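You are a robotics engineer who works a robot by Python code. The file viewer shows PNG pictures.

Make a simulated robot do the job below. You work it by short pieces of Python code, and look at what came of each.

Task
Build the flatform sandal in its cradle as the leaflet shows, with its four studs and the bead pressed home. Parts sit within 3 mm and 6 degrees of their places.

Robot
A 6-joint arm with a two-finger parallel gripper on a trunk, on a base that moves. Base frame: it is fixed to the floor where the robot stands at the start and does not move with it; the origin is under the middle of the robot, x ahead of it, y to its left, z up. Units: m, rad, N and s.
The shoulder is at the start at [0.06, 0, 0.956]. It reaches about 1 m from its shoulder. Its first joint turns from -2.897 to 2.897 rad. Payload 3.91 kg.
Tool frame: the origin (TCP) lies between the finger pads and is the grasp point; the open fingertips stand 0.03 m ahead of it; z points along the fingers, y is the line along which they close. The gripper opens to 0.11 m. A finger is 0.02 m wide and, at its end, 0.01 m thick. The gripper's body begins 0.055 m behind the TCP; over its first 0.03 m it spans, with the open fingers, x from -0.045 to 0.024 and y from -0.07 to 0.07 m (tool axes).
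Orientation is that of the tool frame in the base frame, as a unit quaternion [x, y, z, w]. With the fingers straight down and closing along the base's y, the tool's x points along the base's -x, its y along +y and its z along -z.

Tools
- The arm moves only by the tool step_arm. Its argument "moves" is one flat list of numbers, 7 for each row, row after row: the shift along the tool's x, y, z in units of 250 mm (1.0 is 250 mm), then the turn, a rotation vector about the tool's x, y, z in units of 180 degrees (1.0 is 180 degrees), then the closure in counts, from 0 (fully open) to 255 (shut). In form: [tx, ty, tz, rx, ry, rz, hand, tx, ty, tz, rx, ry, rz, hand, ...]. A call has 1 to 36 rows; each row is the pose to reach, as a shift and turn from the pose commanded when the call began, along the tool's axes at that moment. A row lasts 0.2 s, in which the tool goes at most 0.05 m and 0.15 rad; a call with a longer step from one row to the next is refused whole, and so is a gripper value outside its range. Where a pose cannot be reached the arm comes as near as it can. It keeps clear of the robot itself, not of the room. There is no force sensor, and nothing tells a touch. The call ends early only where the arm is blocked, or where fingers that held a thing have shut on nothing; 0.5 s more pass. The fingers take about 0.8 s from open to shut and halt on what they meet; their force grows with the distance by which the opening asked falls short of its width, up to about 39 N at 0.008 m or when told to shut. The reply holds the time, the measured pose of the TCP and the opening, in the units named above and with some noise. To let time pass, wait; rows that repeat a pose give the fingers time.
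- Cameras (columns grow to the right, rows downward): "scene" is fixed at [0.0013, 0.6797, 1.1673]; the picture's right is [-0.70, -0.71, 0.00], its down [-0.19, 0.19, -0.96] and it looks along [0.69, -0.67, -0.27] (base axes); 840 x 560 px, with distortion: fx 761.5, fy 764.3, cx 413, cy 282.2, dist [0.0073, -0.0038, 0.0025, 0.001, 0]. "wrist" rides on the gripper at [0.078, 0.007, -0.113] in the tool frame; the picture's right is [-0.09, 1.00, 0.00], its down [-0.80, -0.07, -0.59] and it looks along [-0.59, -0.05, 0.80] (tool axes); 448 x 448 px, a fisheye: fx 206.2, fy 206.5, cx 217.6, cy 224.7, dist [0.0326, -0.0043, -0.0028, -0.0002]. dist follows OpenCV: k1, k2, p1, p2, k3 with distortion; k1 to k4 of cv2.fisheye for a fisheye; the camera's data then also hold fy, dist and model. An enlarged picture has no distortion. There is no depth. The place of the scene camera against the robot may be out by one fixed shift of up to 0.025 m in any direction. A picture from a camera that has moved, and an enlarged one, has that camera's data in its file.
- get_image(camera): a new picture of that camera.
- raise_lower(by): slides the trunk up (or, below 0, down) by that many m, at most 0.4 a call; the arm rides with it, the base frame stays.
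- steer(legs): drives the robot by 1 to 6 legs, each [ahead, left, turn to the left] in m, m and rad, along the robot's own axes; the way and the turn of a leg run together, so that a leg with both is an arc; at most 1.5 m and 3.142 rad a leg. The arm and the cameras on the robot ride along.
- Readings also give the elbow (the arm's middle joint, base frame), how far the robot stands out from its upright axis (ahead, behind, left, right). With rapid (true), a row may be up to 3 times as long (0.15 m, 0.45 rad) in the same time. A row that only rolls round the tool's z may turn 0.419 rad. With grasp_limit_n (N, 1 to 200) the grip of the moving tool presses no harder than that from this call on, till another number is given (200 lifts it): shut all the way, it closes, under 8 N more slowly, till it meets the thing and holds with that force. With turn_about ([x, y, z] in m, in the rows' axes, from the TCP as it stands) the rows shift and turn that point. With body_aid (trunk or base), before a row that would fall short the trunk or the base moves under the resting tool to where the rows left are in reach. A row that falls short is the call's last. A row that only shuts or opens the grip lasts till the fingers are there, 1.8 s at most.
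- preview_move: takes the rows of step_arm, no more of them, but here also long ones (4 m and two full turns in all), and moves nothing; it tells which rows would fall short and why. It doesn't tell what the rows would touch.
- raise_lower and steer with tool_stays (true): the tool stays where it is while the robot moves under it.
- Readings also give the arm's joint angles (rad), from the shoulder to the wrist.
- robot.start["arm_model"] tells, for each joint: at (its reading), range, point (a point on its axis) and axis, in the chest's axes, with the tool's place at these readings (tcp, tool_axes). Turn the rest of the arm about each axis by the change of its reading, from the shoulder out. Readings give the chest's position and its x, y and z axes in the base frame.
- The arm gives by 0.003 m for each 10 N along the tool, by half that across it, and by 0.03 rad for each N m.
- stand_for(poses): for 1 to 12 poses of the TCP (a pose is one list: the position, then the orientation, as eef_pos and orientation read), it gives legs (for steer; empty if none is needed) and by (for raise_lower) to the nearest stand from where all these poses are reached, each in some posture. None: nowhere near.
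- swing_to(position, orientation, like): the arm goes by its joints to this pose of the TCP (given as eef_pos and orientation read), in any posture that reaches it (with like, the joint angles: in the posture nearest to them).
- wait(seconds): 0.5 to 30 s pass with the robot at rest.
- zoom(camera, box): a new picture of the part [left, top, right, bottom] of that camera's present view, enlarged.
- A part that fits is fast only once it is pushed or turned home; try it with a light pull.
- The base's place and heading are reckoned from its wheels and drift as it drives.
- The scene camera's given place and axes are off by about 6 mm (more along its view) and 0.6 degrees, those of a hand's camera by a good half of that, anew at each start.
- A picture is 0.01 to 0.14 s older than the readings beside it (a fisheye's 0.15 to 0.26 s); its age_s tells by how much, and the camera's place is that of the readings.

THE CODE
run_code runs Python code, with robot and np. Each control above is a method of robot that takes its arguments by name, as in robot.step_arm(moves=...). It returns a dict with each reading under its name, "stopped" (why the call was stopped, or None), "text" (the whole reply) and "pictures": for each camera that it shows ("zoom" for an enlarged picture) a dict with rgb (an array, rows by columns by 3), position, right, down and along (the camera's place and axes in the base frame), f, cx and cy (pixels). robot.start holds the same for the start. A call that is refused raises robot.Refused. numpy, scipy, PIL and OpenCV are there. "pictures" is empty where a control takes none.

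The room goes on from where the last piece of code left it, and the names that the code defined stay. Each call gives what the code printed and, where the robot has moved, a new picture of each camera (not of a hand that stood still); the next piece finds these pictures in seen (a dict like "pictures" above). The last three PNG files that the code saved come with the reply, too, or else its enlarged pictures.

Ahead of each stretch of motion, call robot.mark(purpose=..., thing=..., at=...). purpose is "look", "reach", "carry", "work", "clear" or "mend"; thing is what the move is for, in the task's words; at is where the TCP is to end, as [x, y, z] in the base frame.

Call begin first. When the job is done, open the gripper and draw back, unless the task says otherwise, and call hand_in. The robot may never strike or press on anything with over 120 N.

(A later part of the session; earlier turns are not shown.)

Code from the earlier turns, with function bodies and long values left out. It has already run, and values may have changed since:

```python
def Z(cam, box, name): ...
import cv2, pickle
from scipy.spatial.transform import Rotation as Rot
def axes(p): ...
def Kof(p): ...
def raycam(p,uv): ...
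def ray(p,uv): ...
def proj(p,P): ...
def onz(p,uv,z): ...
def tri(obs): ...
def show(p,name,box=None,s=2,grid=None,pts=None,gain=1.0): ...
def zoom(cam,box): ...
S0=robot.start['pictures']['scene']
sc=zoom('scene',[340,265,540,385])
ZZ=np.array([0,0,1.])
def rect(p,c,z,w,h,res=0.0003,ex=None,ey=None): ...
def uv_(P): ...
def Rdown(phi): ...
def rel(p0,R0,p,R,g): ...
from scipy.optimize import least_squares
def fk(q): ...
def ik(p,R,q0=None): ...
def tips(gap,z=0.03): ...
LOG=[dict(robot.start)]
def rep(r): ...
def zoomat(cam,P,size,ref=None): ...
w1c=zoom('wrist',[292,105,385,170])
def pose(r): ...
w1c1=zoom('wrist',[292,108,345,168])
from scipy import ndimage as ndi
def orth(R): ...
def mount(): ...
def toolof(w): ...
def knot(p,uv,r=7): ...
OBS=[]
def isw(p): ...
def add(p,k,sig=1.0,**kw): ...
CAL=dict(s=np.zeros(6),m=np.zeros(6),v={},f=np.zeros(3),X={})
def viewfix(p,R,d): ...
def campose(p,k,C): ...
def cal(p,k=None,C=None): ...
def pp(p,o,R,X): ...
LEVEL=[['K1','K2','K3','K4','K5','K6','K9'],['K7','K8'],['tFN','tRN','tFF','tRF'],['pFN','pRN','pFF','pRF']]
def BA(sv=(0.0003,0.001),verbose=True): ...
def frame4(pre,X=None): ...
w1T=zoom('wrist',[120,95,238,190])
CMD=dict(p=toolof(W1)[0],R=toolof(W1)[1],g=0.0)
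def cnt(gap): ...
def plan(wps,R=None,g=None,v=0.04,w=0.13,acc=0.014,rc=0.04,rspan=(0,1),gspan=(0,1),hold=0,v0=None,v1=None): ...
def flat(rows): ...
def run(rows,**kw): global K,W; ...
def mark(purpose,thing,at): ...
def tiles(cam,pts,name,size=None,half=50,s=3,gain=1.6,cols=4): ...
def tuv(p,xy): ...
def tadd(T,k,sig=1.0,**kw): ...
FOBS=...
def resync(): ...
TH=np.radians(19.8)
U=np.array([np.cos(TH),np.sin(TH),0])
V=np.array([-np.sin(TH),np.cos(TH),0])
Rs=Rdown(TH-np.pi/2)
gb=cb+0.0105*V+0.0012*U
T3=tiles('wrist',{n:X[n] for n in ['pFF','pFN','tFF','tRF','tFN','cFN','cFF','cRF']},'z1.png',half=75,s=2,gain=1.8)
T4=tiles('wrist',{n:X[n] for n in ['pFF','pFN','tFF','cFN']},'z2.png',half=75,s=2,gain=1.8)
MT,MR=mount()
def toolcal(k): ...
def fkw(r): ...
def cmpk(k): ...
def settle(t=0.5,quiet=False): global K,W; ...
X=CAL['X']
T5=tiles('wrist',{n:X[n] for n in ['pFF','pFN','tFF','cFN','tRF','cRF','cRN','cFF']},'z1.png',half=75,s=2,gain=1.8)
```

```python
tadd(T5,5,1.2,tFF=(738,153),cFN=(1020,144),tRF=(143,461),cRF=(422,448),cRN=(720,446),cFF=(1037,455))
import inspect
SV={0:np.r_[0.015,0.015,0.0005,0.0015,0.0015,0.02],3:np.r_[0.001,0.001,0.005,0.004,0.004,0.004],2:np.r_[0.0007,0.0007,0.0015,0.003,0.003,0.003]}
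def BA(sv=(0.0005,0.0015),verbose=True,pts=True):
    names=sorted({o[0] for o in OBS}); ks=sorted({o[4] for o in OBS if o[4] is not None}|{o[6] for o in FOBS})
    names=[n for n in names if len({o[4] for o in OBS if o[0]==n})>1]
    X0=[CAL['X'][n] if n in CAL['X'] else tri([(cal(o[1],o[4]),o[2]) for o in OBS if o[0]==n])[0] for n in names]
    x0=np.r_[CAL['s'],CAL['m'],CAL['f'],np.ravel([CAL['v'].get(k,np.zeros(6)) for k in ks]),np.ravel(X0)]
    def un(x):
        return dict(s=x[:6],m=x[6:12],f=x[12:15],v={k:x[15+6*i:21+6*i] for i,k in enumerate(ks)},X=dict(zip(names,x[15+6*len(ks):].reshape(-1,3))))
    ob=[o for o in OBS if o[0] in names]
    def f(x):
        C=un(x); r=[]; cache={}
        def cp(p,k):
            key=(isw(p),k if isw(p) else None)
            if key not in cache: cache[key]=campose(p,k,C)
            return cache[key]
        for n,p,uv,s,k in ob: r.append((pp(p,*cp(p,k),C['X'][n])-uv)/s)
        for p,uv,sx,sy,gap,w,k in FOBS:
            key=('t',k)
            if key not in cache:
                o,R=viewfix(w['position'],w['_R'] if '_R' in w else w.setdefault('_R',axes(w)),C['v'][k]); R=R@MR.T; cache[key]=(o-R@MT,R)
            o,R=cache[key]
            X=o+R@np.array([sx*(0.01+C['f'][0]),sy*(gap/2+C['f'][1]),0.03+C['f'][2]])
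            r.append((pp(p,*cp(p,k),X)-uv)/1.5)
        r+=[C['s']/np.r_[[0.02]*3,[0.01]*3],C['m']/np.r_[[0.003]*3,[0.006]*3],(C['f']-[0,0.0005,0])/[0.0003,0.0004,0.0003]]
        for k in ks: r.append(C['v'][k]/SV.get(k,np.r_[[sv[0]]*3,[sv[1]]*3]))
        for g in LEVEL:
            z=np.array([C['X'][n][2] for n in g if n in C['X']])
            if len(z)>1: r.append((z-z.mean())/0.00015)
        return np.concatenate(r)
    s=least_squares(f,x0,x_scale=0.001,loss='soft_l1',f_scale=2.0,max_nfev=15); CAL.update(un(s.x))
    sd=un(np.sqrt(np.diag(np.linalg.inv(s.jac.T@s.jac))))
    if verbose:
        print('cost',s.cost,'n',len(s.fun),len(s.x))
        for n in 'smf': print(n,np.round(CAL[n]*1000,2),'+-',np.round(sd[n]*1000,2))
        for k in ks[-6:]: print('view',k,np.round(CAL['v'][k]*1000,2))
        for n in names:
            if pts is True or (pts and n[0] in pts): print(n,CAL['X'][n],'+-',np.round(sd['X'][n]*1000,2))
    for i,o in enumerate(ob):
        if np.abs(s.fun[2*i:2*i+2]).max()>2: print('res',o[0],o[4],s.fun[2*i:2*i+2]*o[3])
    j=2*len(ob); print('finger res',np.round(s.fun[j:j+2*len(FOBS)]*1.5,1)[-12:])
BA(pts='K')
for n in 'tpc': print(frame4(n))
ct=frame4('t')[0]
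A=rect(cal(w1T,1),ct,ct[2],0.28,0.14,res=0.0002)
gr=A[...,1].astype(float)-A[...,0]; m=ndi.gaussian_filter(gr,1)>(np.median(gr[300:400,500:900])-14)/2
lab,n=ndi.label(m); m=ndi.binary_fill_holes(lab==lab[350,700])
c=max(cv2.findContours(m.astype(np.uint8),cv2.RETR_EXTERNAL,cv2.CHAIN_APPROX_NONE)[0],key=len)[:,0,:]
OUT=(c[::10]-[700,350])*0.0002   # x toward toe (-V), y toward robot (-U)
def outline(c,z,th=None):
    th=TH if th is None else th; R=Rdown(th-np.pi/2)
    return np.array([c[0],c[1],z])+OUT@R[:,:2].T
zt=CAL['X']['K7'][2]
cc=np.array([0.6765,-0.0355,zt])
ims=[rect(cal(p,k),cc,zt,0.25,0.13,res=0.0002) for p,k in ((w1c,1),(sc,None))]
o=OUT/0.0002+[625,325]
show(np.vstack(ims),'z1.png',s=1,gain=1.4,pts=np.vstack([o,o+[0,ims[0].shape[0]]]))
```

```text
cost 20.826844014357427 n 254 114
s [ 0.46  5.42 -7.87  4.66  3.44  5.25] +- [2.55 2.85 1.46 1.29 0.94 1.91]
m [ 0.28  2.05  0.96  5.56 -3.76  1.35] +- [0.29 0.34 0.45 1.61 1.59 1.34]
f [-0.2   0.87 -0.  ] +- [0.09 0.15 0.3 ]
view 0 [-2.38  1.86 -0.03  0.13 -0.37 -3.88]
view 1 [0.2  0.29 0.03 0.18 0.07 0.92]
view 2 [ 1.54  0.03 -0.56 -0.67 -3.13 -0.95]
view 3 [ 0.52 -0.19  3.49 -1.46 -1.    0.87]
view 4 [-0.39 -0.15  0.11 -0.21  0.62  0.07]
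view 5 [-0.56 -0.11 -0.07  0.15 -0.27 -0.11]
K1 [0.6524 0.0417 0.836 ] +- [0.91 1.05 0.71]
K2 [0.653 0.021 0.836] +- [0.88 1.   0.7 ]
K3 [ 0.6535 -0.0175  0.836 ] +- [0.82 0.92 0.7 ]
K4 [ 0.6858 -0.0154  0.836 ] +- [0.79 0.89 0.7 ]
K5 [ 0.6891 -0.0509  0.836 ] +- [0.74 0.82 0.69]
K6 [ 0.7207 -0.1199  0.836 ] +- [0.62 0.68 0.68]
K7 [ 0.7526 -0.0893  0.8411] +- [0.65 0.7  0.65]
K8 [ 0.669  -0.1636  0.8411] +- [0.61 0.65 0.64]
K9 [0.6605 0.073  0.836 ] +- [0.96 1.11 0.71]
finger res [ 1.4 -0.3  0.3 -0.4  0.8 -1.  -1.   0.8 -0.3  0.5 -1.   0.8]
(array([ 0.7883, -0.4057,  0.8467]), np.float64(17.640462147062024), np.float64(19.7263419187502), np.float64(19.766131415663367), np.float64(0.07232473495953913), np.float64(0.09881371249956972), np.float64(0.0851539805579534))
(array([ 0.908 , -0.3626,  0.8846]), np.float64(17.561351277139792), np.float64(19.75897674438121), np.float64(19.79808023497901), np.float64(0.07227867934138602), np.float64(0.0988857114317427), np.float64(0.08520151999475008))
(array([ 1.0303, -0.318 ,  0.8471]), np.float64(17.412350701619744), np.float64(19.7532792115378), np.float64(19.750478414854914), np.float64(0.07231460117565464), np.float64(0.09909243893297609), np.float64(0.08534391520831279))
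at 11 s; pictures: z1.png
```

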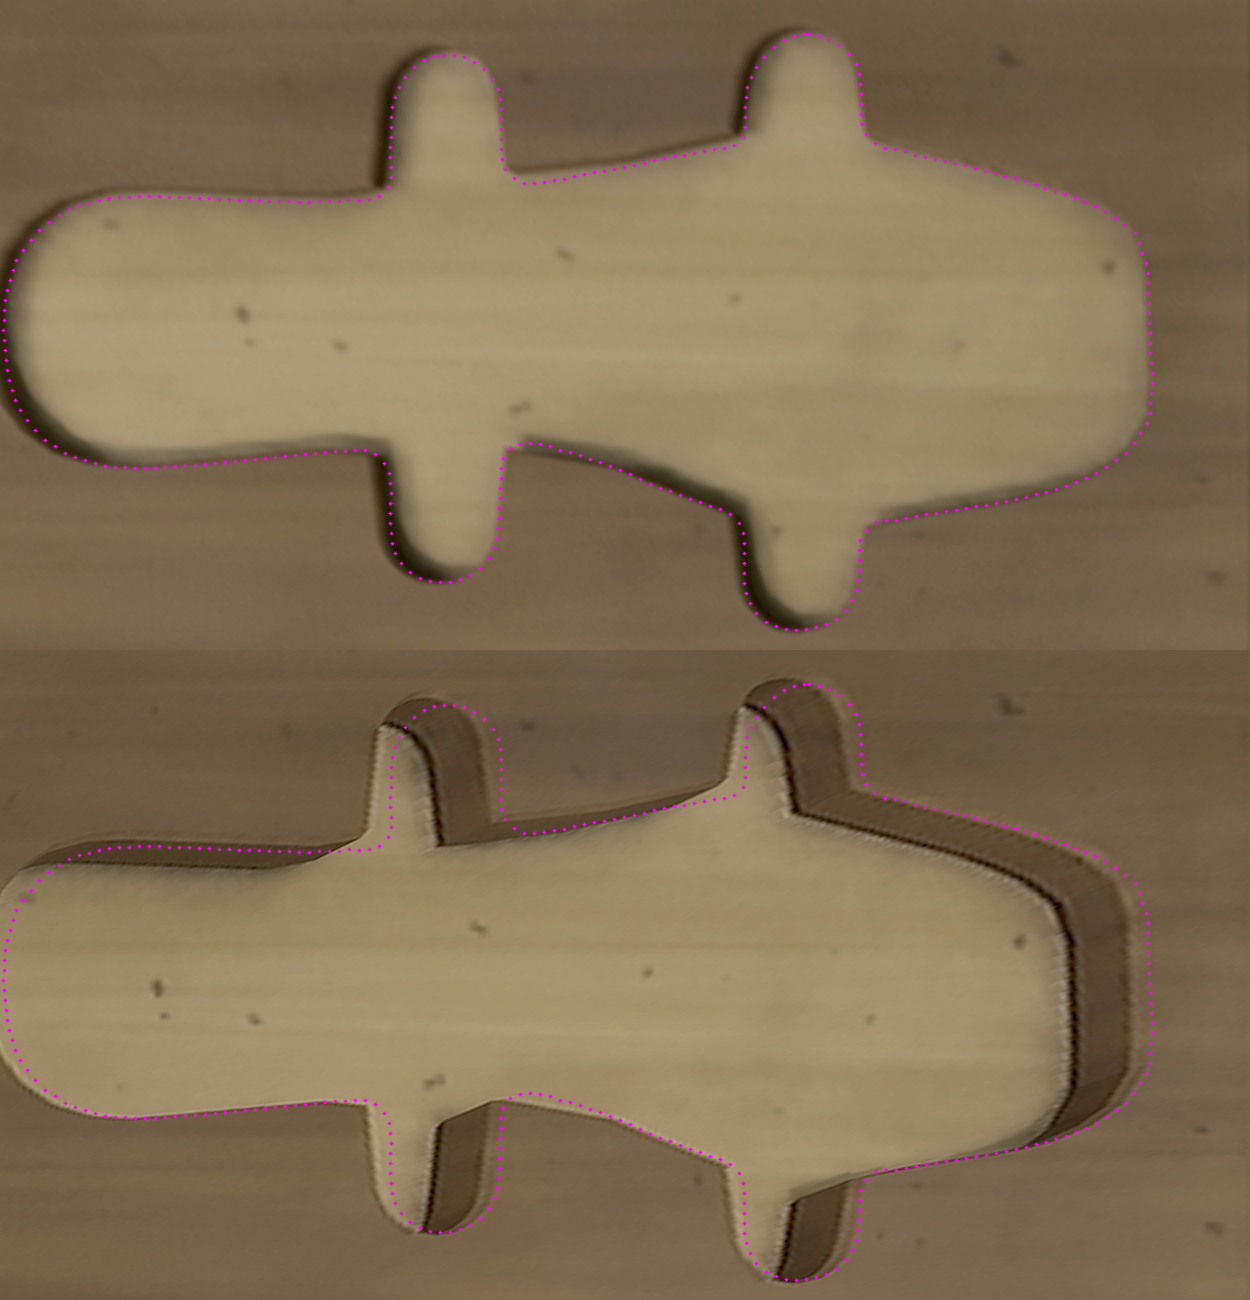

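```python
cc=cc+0.0014*V+0.0006*U
gc=cc+0.0105*V+0.0012*U; gc[2]=0.889
mark('carry','black outsole into the cradle',gc)
a=CMD['p'].copy(); a[2]=0.925; b=gc.copy(); b[2]=0.925
r=run(plan([a,b,gc],Rs,v=0.04,acc=0.006))
settle()
a=zoomat('scene',cc+0.02*ZZ,170,cal(S0)); show(a,'z1.png',s=1.5,gain=1.8)
a=zoom('wrist',[110,30,330,260]); show(a,'z2.png',s=2,gain=2)
```

```text
# 6 stopped None t 15.7 pos [0.6735, -0.0244, 0.8856] q [0.818, -0.575, 0.002, -0.002] gap 0.059 joints [-0.525, 0.469, 0.0, 1.801, -0.005, 0.866, -1.047] base [0.3095, -0.3052, 0.341] chest [0.3108, -0.3004, 0.9546]
19 rows; tool [ 0.6733 -0.0242  0.8871] err mm [-0.88 -0.46 -1.94] mrad [-0.9 -5.7 -0.3]
# 7 stopped None t 16.2 pos [0.6735, -0.0244, 0.8857] q [0.818, -0.575, 0.002, -0.002] gap 0.059 joints [-0.525, 0.469, 0.0, 1.801, -0.005, 0.866, -1.047] base [0.3095, -0.3052, 0.341] chest [0.3108, -0.3004, 0.9546]
7 settled tool [ 0.6733 -0.0242  0.8872] err mm [-0.85 -0.47 -1.85] mrad [-1.  -5.8 -0.4] gap 0.059
at 16 s; pictures: scene, wrist, z1.png, z2.png
```

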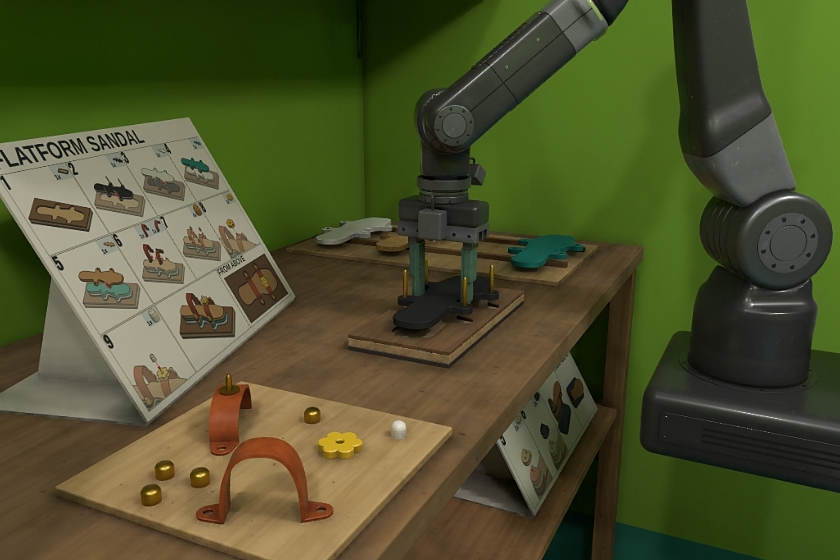

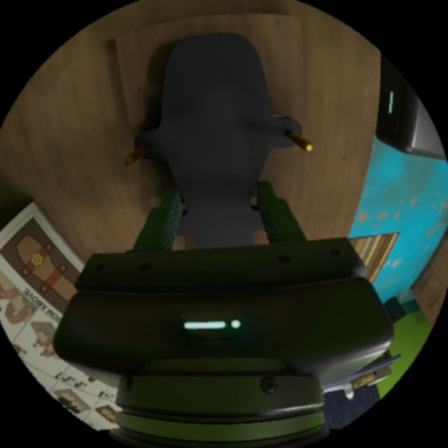

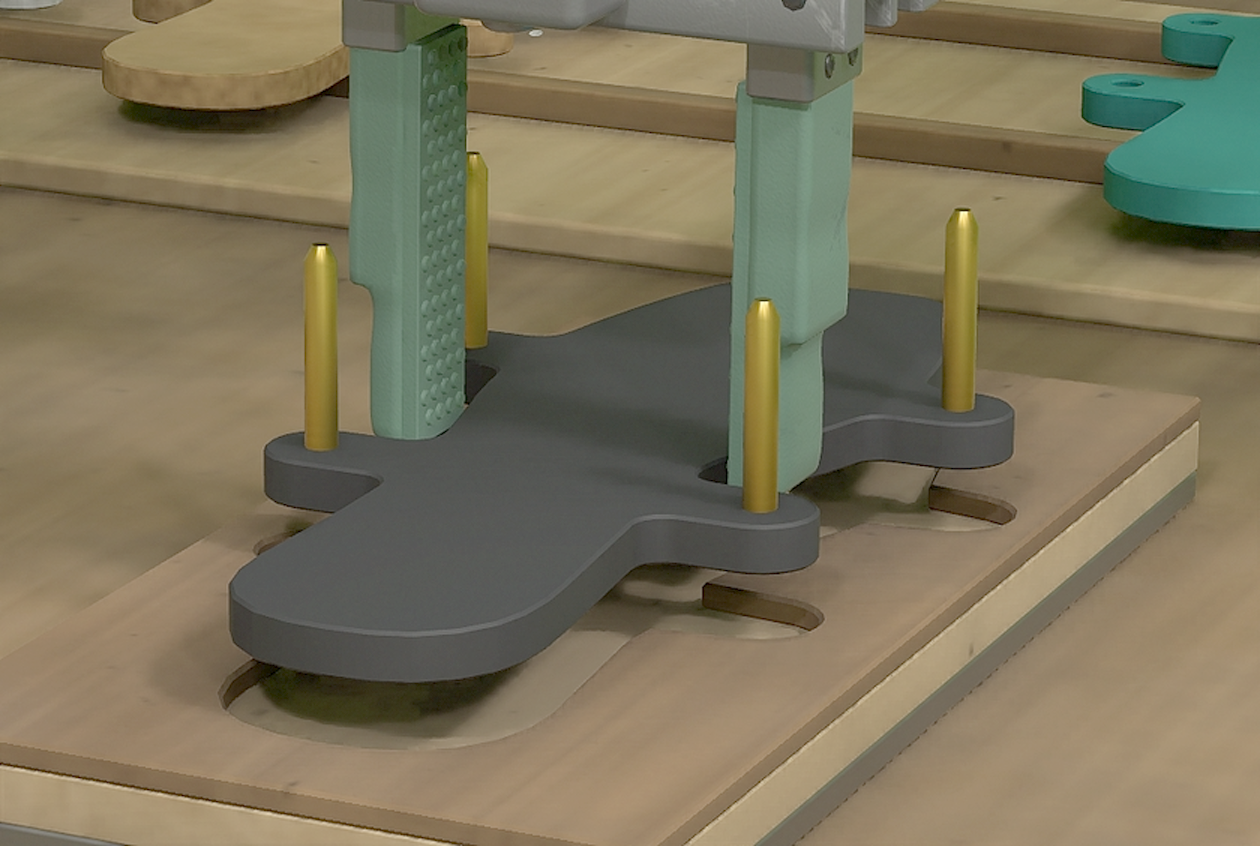

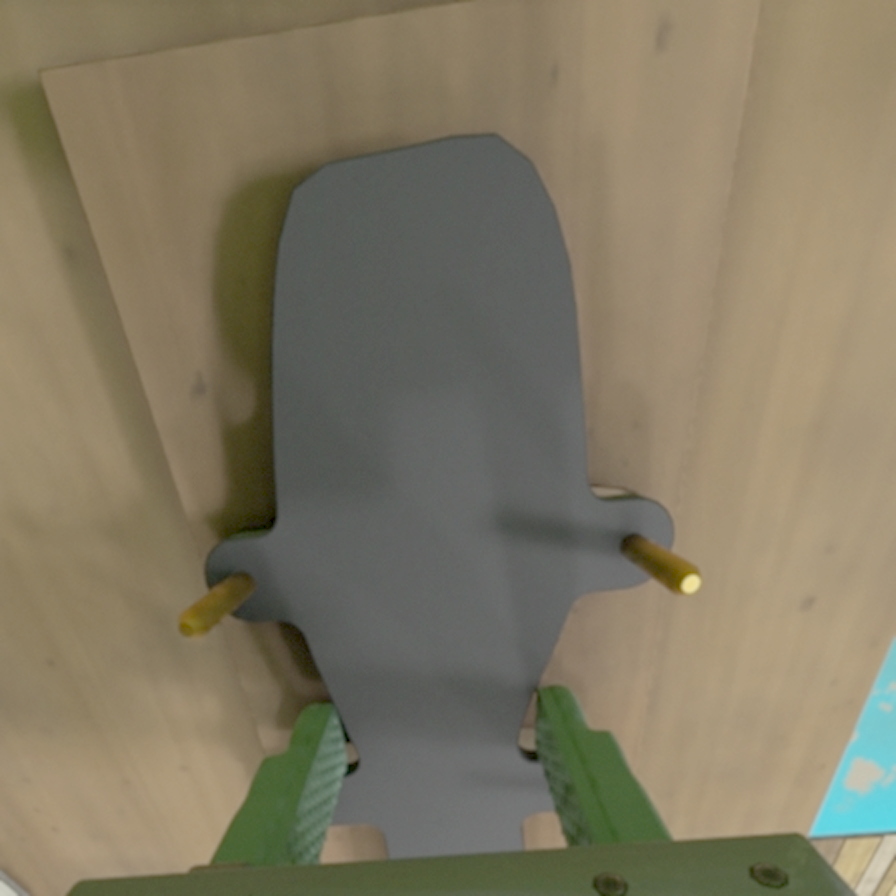

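```python
X=CAL['X']
p5,R5=toolcal(5); p7,R7=toolof(W)
H={n:p7+R7@R5.T@(X['p'+n]-p5) for n in ('FF','FN','RF','RN')}
extra=onz(cal(w1c1,1),[(80,182),(373,119),(19.5,443)],zt)
T7=tiles('wrist',dict(FF=H['FF'],FN=H['FN'],K7=X['K7'],K8=X['K8'],K10=extra[0],K11=extra[1],C1=extra[2]),'z1.png',half=75,s=2,gain=1.8)
T7s=tiles('scene',dict(H,K10=extra[0],K8=X['K8'],fL=p7+R7@[0.01,-0.0302,0.03],fR=p7+R7@[-0.01,0.0302,0.03]),'z2.png',half=38,s=4)
```

```text
at 16 s; pictures: z1.png, z2.png
```

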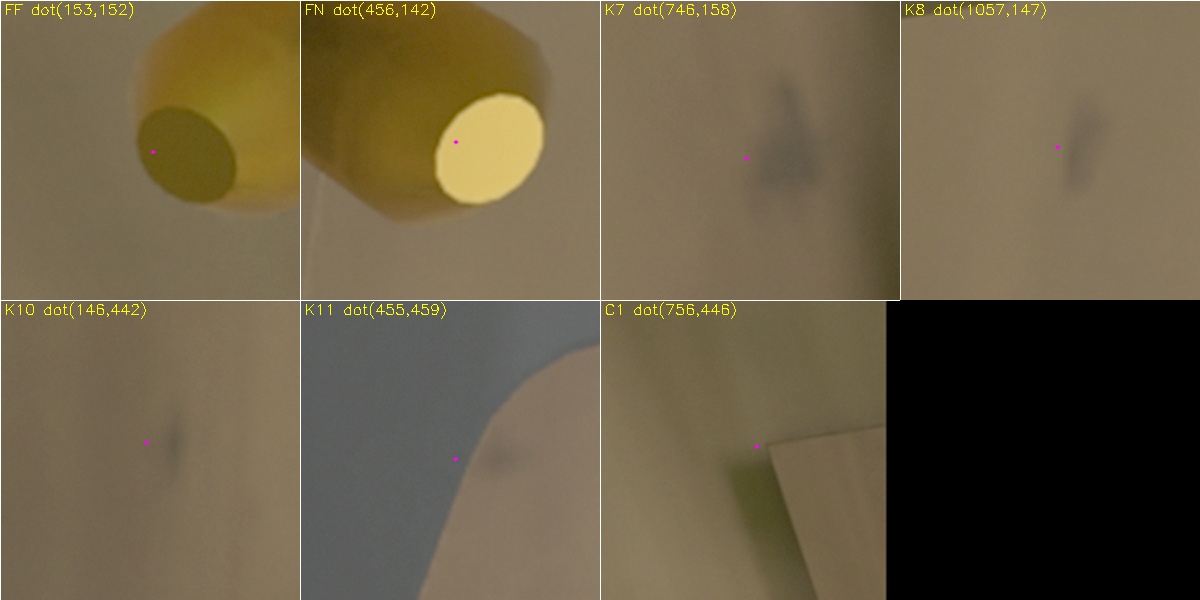

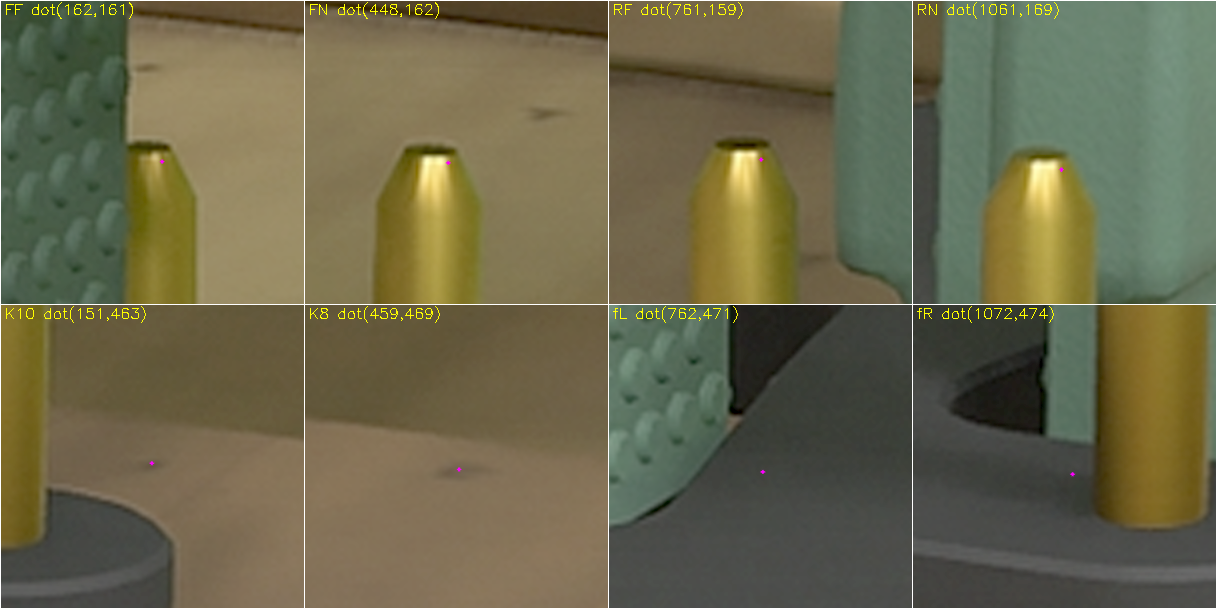

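```python
def radd(T,k,sig,**kw):
    for n,xy in kw.items(): OBS.append((n,T[n],tuv(T[n],xy),sig,k if isw(T[n]) else None))
radd(T7,7,2.0,K7=(787,160),K8=(1083,150),K10=(174,443),K11=(498,457)); radd(T7,7,0.8,C1=(767,443))
add(w1c1,1,0.7,K10=(80,182),K11=(373,119),C1=(19.5,443)); radd(T7s,None,0.8,K10=(152,465))
LEVEL[1]=['K7','K8','K10','K11']
SV[3]=np.r_[0.0015,0.0015,0.005,0.004,0.004,0.004]; SV[2]=np.r_[0.0012,0.0012,0.0015,0.003,0.003,0.003]
MT,MR=mount()
BA(sv=(0.0009,0.002),pts='KC')
X=CAL['X']
def solemodel(pre):
    c,_,a,b=frame4(pre)[:4]; R=Rot.from_euler('z',(a+b)/2,degrees=True).as_matrix()
    return {n:(R.T@(CAL['X'][pre+n]-c))*[1,1,0] for n in ('FF','FN','RF','RN')}
def getSM():
    ms=[solemodel(p) for p in 'tpc']; return {n:np.mean([m[n] for m in ms],0) for n in ms[0]}
SM=getSM(); print(SM)
def fitpose(model,obs,c0,th0,tilt=0.02):
    def un(x): return x[:3],Rot.from_euler('z',x[5]).as_matrix()@Rot.from_rotvec([x[3],x[4],0]).as_matrix()
    def f(x):
        c,R=un(x); return np.concatenate([(proj(p,c+R@model[n])[0]-uv)/s for n,p,uv,s in obs]+[x[3:5]/tilt])
    s=least_squares(f,np.r_[c0,0,0,th0],x_scale=0.001)
    print('fit c',s.x[:3],'yaw',round(np.degrees(s.x[5]),2),'tilt mrad',np.round(s.x[3:5]*1000,1),'res',np.round(s.fun[:-2],1),'sd',np.round(np.sqrt(np.diag(np.linalg.inv(s.jac.T@s.jac)))*1000,2))
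    return s.x[:3],s.x[5],un(s.x)[1]
def tob(T,k,sig,**kw): return [(n,cal(T[n],k),tuv(T[n],xy),sig) for n,xy in kw.items()]
ch,thh,Rh=fitpose(SM,tob(T7,7,2,FF=(187,155),FN=(489,149))+tob(T7s,None,.7,FF=(148,146),FN=(431,149),RF=(742,144),RN=(1042,155)),H['FF'],TH)
zt=X['K7'][2]; cc[2]=zt
ct=frame4('t')[0]
print(cc,zt,(ch-cc)@U,(ch-cc)@V, ch[2]-0.0378-0.009-zt, frame4('p')[0][2]-ct[2])
ims=[rect(cal(p,k),cc,zt,0.26,0.13,res=0.0002) for p,k in ((w1c,1),(sc,None))]
o=OUT/0.0002+[650,325]
show(np.vstack(ims),'z1.png',s=1,gain=1.4,pts=np.vstack([o,o+[0,ims[0].shape[0]]]))
w7=zoom('wrist',[110,30,330,260])
show(rect(cal(w7,7),ch,ch[2]-0.0378,0.26,0.13,res=0.0002),'z2.png',s=1,gain=1.8,pts=o)
```

```text
cost 19.915801039990512 n 280 129
s [-1.35  4.44 -8.76  3.95  3.74  6.58] +- [2.56 2.56 1.43 1.28 1.02 1.79]
m [ 0.29  1.81  1.24  5.97 -3.19  0.6 ] +- [0.31 0.34 0.45 1.69 1.65 1.28]
f [-0.2   0.89 -0.  ] +- [0.09 0.15 0.3 ]
view 1 [ 0.    0.1   0.11 -0.3   0.33  1.48]
view 2 [ 1.35  0.02 -0.61 -0.48 -2.38 -0.56]
view 3 [ 0.28 -0.22  3.43 -1.23 -0.34  1.22]
view 4 [-0.78 -0.17  0.07 -0.16  0.64  0.18]
view 5 [-0.96 -0.13 -0.15  0.25 -0.26  0.02]
view 7 [ 0.92  0.25  0.1   0.32 -0.59 -0.1 ]
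C1 [ 0.7804 -0.131   0.8411] +- [0.66 0.6  0.82]
K1 [0.6513 0.0414 0.8354] +- [0.87 0.92 0.7 ]
K10 [ 0.6858 -0.1549  0.8405] +- [0.63 0.59 0.64]
K11 [ 0.642  -0.0635  0.8405] +- [0.74 0.73 0.66]
K2 [0.6519 0.0207 0.8354] +- [0.84 0.87 0.7 ]
K3 [ 0.6525 -0.0179  0.8355] +- [0.79 0.81 0.7 ]
K4 [ 0.6848 -0.0158  0.8354] +- [0.76 0.79 0.69]
K5 [ 0.6882 -0.0512  0.8355] +- [0.72 0.73 0.69]
K6 [ 0.7199 -0.1202  0.8355] +- [0.64 0.63 0.68]
K7 [ 0.7517 -0.0895  0.8405] +- [0.64 0.63 0.65]
K8 [ 0.6682 -0.1639  0.8405] +- [0.64 0.6  0.64]
K9 [0.6594 0.0727 0.8354] +- [0.91 0.97 0.71]
finger res [ 1.4 -0.4  0.2 -0.6  0.4 -1.  -1.   0.8 -0.3  0.5 -1.   0.9]
{'FF': array([ 0.0481, -0.0361,  0.    ]), 'FN': array([-0.0509, -0.0361,  0.    ]), 'RF': array([0.044 , 0.0361, 0.    ]), 'RN': array([-0.0412,  0.0361,  0.    ])}
fit c [ 0.6765 -0.0347  0.8976] yaw 19.78 tilt mrad [-0.   3.7] res [-1.7  0.3  0.9  0.4 -0.1  0.9  0.5  0.8  0.5  0.2  0.  -0.2] sd [0.07 0.07 0.07 2.07 1.63 1.26]
[ 0.6766 -0.034   0.8405] 0.8405452972110946 -0.000346389694086604 -0.0005956441784727043 0.0102499911096543 0.0377600816568312
at 16 s; pictures: z1.png, z2.png
```

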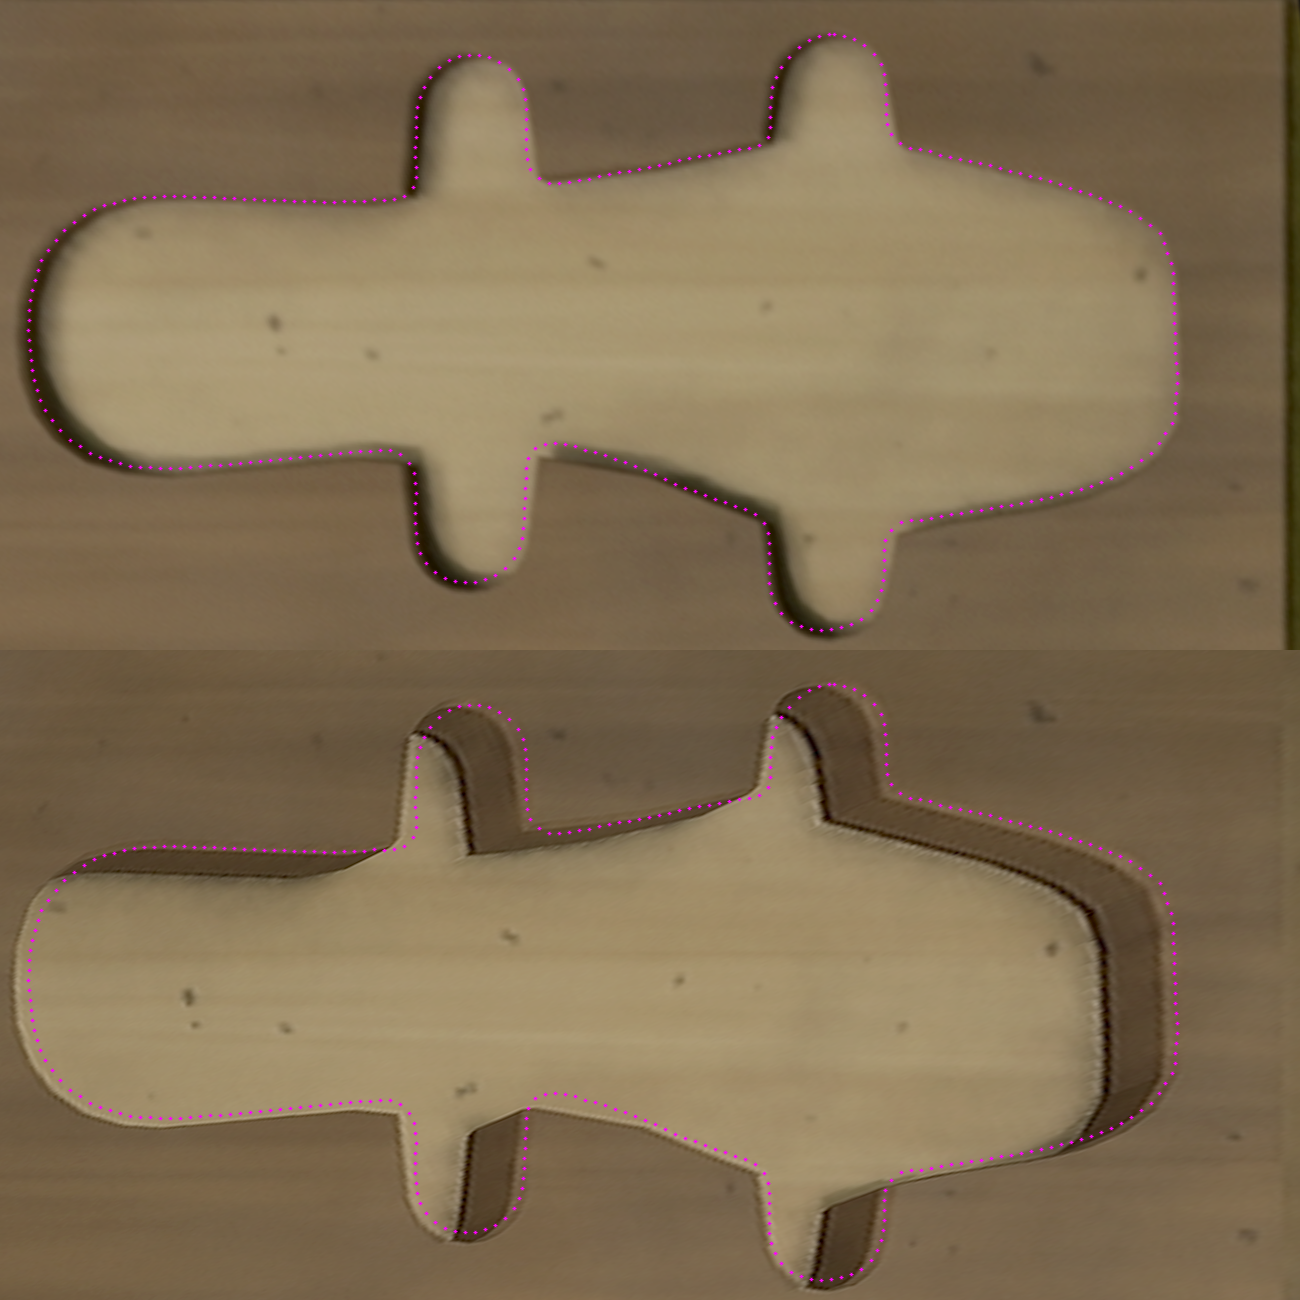

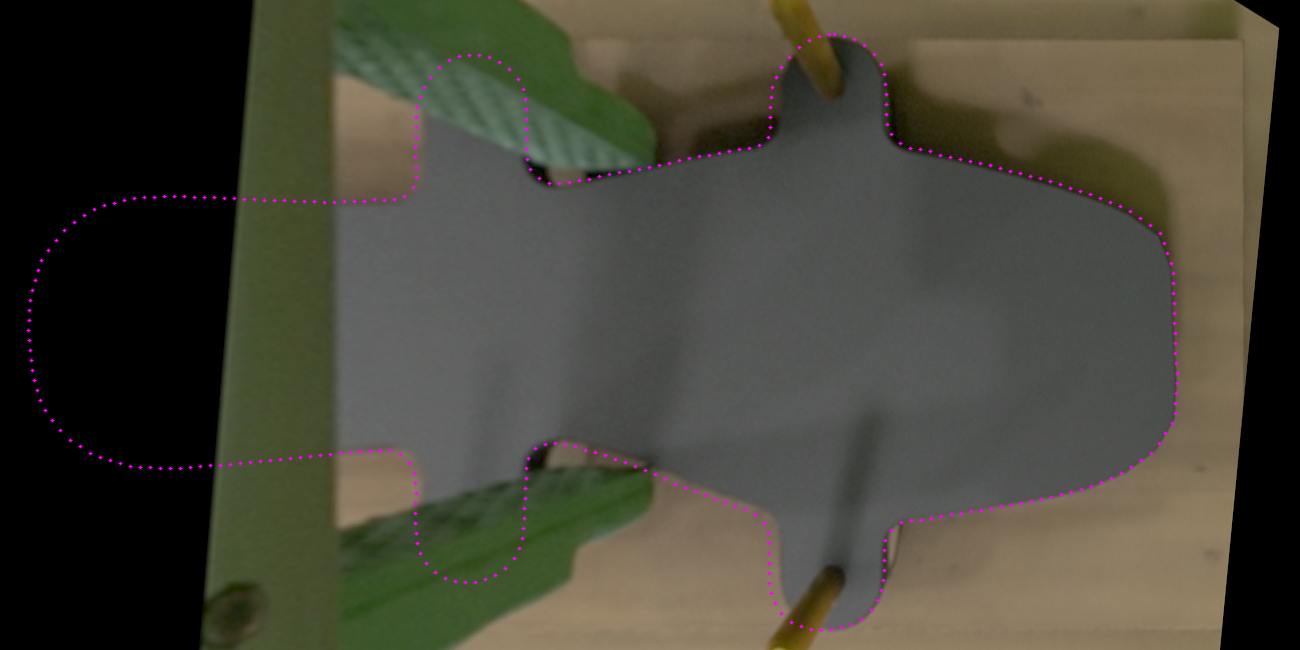

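```python
a=CMD['p']-0.00015*U+0.0011*V-0.007*ZZ; b=a-0.0085*ZZ
mark('carry','black outsole into the cradle',b)
r=run(plan([a,b],v=0.005,acc=0.003))
settle(quiet=True)
p8,R8=toolof(W); p7,R7=toolof(LOG[7]['W'])
H={n:p8+R8@R7.T@(ch+Rh@SM[n]-p7) for n in SM}
T9s=tiles('scene',H,'z2.png',half=38,s=4)
a=zoomat('scene',cc+0.02*ZZ,170,cal(S0)); show(a,'z1.png',s=1.5,gain=1.8)
print(H)
```

```text
# 8 stopped None t 17.5 pos [0.6734, -0.0228, 0.8711] q [0.817, -0.576, 0.003, -0.003] gap 0.059 joints [-0.527, 0.499, 0.0, 1.817, -0.007, 0.819, -1.044] base [0.3095, -0.3052, 0.341] chest [0.3108, -0.3004, 0.9546]
5 rows; tool [ 0.673  -0.0243  0.8709] err mm [-0.65 -1.6  -2.63] mrad [ 1.4 -9.   0.7]
9 settled tool [ 0.673  -0.0243  0.871 ] err mm [-0.63 -1.63 -2.54] mrad [ 1.1 -8.3  0.8] gap 0.059
{'FF': array([ 0.7337, -0.0524,  0.8818]), 'FN': array([ 0.6407, -0.086 ,  0.8819]), 'RF': array([0.7054, 0.0142, 0.8818]), 'RN': array([ 0.6252, -0.0148,  0.8819])}
at 18 s; pictures: scene, wrist, z2.png, z1.png
```

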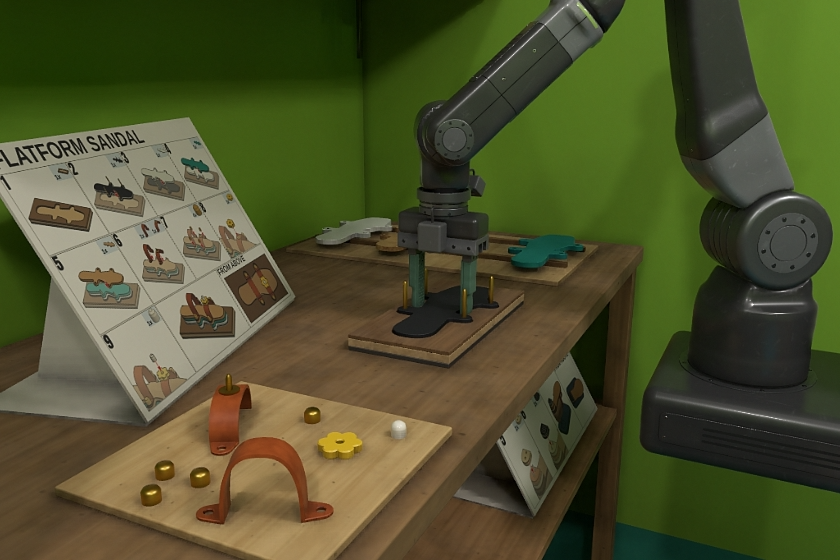

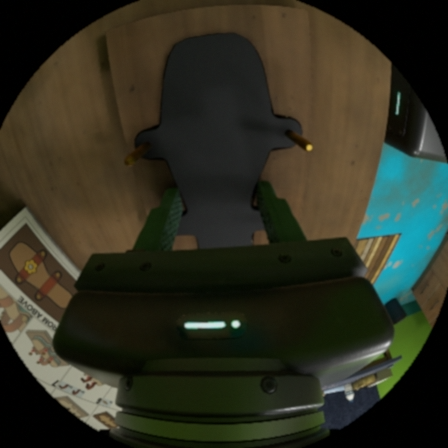

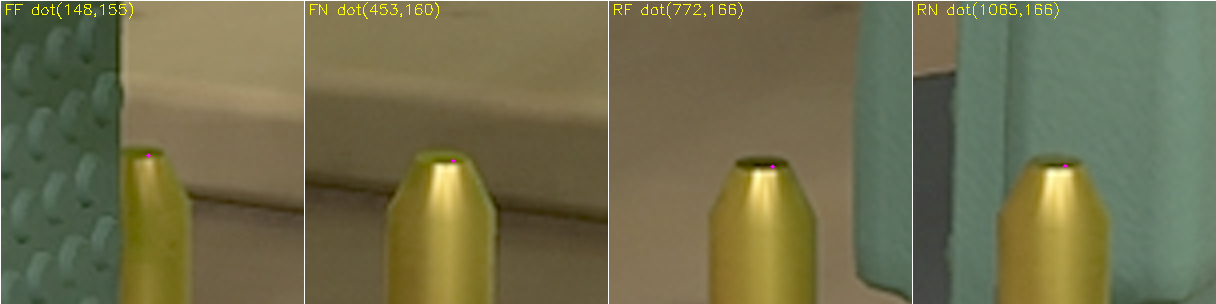

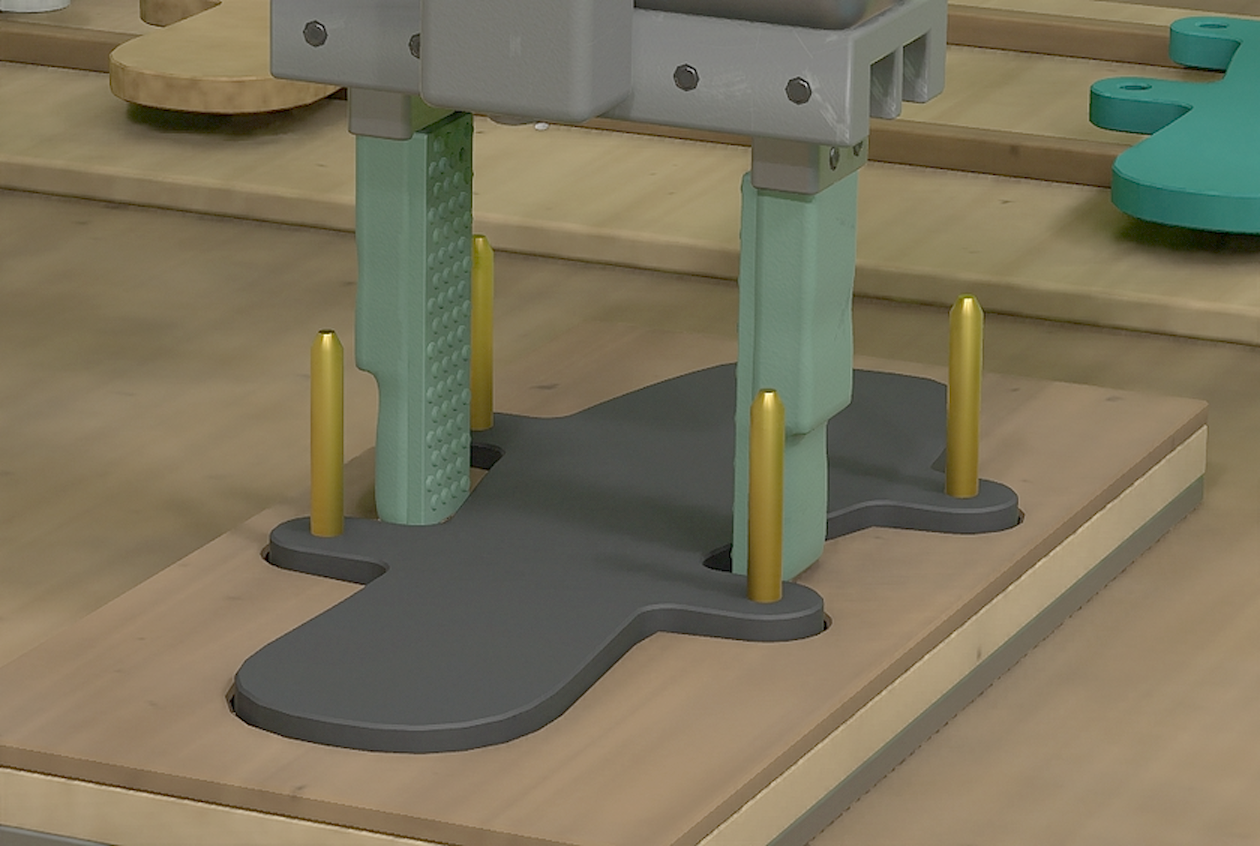

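```python
mark('clear','black outsole',CMD['p'])
r=run([(CMD['p'],CMD['R'],cnt(0.074))])
def lastobs(n): return [o for o in OBS if o[0]==n][-1]
Xw={'w'+n:onz(cal(lastobs('w'+n)[1]),lastobs('w'+n)[2],frame4('c')[0][2])[0] for n in SM}
print(frame4('w',Xw)); print(frame4('c')); print(frame4('p')); print(frame4('t'))
cw=2*frame4('c')[0]-frame4('p')[0]; cw[2]=frame4('c')[0][2]
def ikw(p,R,dz=0):
    r=LOG[-1]; C=orth(np.array(r['chest axes']).T); return ik(C.T@(np.array(p)-r['chest position']-dz*ZZ),C.T@R,r['joint angles'])
for dz in (0,0.06,0.1,0.14):
    for z in (0.87,0.92): print(dz,z,ikw(np.r_[(cw+0.0105*V)[:2],z],Rs,dz))
H={n:p8+R8@R7.T@(ch+Rh@SM[n]-p7) for n in SM}
T10=tiles('wrist',dict(FF=H['FF'],FN=H['FN'],**{n:CAL['X'][n] for n in ('K7','K8','K10','K11','C1')}),'z1.png',half=75,s=2,gain=1.8)
T10s=tiles('scene',H,'z2.png',half=38,s=4)
```

```text
# 10 stopped None t 18.7 pos [0.6732, -0.0228, 0.8709] q [0.817, -0.576, 0.003, -0.002] gap 0.0741 joints [-0.529, 0.501, 0.0, 1.817, -0.007, 0.82, -1.044] base [0.3095, -0.3052, 0.341] chest [0.3108, -0.3004, 0.9546]
1 rows; tool [ 0.6728 -0.0243  0.8706] err mm [-0.84 -1.63 -2.89] mrad [ 0.2 -7.5  0.8]
(array([ 1.1502, -0.2725,  0.8465]), np.float64(17.858156694836623), np.float64(19.494982958935836), np.float64(19.82710046232837), np.float64(0.0722502114234778), np.float64(0.09950248782237096), np.float64(0.08559124293838587))
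(array([ 1.0299, -0.318 ,  0.8465]), np.float64(17.49142644014445), np.float64(19.818124712543668), np.float64(19.81136560414922), np.float64(0.07232833107521786), np.float64(0.09908717449730585), np.float64(0.08535580151575874))
(array([ 0.9076, -0.3627,  0.8841]), np.float64(17.634853683291368), np.float64(19.828590501428355), np.float64(19.859027631841602), np.float64(0.07230052510532566), np.float64(0.09890505828491533), np.float64(0.08521949973310539))
(array([ 0.7879, -0.406 ,  0.8463]), np.float64(17.717491373002318), np.float64(19.81308524564068), np.float64(19.83352942899239), np.float64(0.0723374851457845), np.float64(0.09882724732167703), np.float64(0.08518398391544378))
0 0.87 (array([ 0.2334,  1.4018, -0.    ,  0.0339,  0.0011,  1.7055, -1.8113]), np.float64(6.006701887348771e-07))
0 0.92 (array([ 0.2334,  1.471 ,  0.    , -0.2539,  0.0011,  1.9226, -1.8111]), np.float64(0.0008231060664406154))
0.06 0.87 (array([ 0.2333,  1.4307,  0.    ,  0.1373,  0.0011,  1.5732, -1.8114]), np.float64(4.157512996150716e-07))
0.06 0.92 (array([ 0.2334,  1.4031, -0.    ,  0.0586,  0.0011,  1.6795, -1.8113]), np.float64(5.420054636626158e-07))
0.1 0.87 (array([ 0.2333,  1.4701,  0.    ,  0.1634,  0.0011,  1.5078, -1.8114]), np.float64(3.840798687425608e-07))
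0.1 0.92 (array([ 0.2334,  1.423 ,  0.    ,  0.1263,  0.0011,  1.592 , -1.8114]), np.float64(4.301645895917378e-07))
0.14 0.87 (array([ 0.2333,  1.5213, -0.    ,  0.1636,  0.0011,  1.4563, -1.8114]), np.float64(3.8223367418676355e-07))
0.14 0.92 (array([ 0.2333,  1.4591, -0.    ,  0.1594,  0.0011,  1.5228, -1.8114]), np.float64(3.888336560497132e-07))
at 19 s; pictures: scene, wrist, z1.png, z2.png
```

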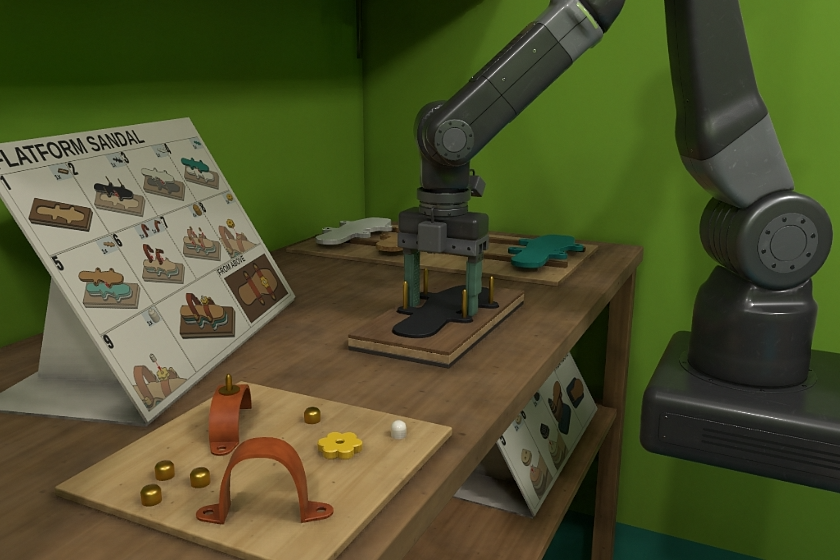

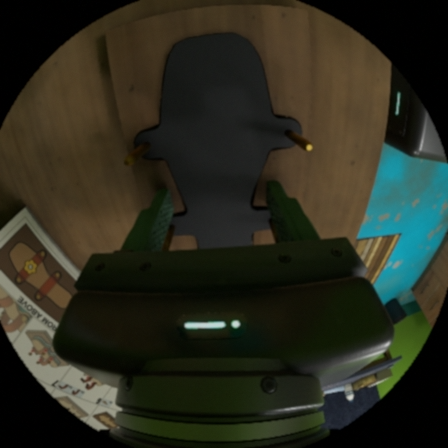

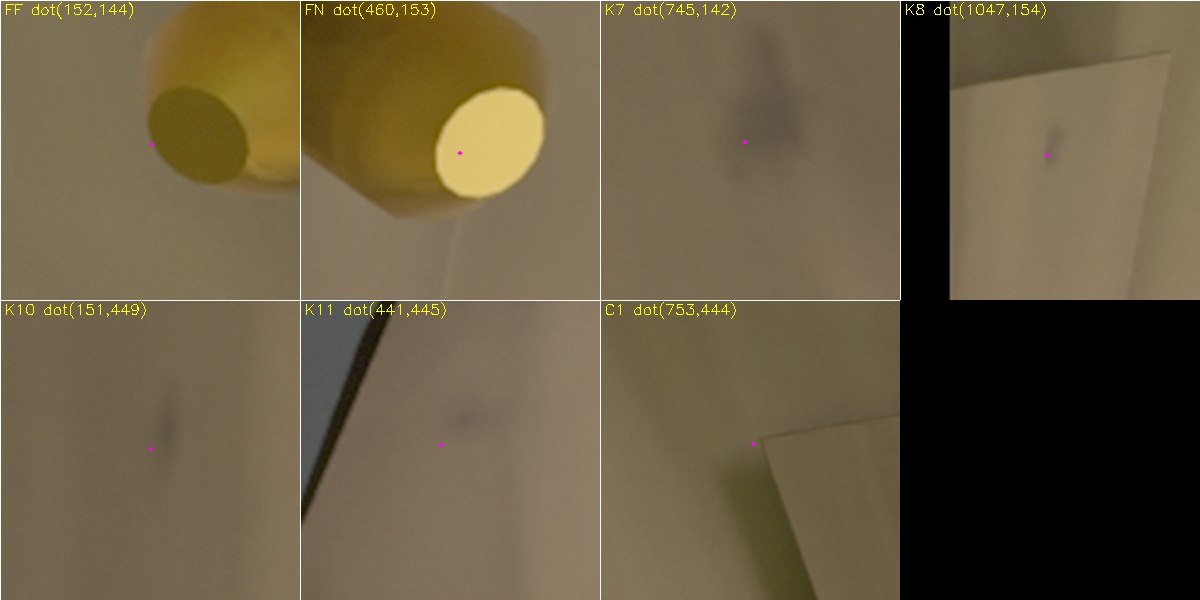

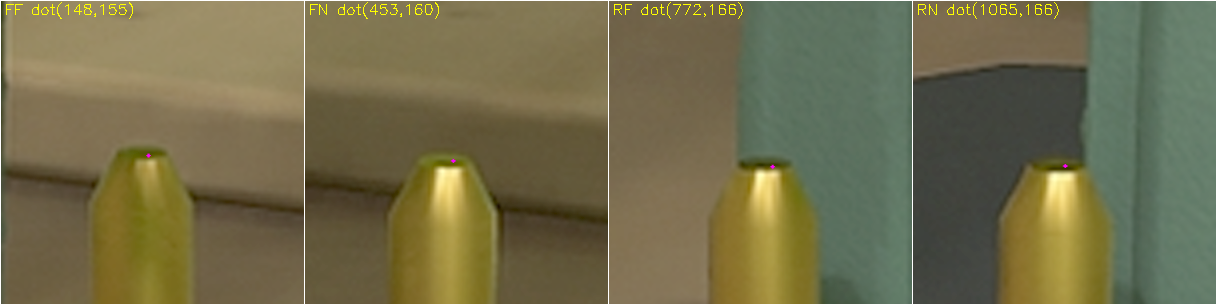

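```python
def nadd(T,k,sig,pre,**kw):
    for n,xy in kw.items(): OBS.append((pre+n,T[n],tuv(T[n],xy),sig,k if isw(T[n]) else None))
nadd(T10,10,1.5,'q',FF=(198,135),FN=(490,142)); radd(T10,10,2.5,K7=(767,122),K10=(166,428),K11=(466,420)); radd(T10,10,1.0,K8=(1053,145),C1=(760,438))
nadd(T10s,None,0.7,'q',FF=(141,153),FN=(444,160),RF=(764,164),RN=(1057,165))
LEVEL.append(['qFN','qRN','qFF','qRF'])
mark('clear','black outsole',CMD['p']+0.12*ZZ)
r=rep(robot.raise_lower(by=0.12)); CMD['p']=CMD['p']+0.12*ZZ
settle()
T12=tiles('wrist',dict(H,**{n:CAL['X'][n] for n in ('K7','K8','K10','C1','tRN','tRF','tFN','tFF')}),'z1.png',half=50,s=3,gain=1.8)
```

```text
# 11 stopped None t 20.7 pos [0.6738, -0.0212, 0.9899] q [0.818, -0.575, 0.003, -0.002] gap 0.0741 joints [-0.529, 0.503, 0.0, 1.815, -0.007, 0.82, -1.044] base [0.3095, -0.3052, 0.341] chest [0.311, -0.3003, 1.0762]
# 12 stopped None t 21.2 pos [0.6736, -0.0219, 0.9919] q [0.817, -0.576, 0.002, -0.002] gap 0.0741 joints [-0.527, 0.501, 0.0, 1.815, -0.007, 0.82, -1.044] base [0.3095, -0.3052, 0.341] chest [0.311, -0.3003, 1.0762]
12 settled tool [ 0.6724 -0.0247  0.9915] err mm [-1.26 -1.96 -2.03] mrad [-1.3 -8.6 -1.1] gap 0.0741
at 21 s; pictures: scene, wrist, z1.png
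```

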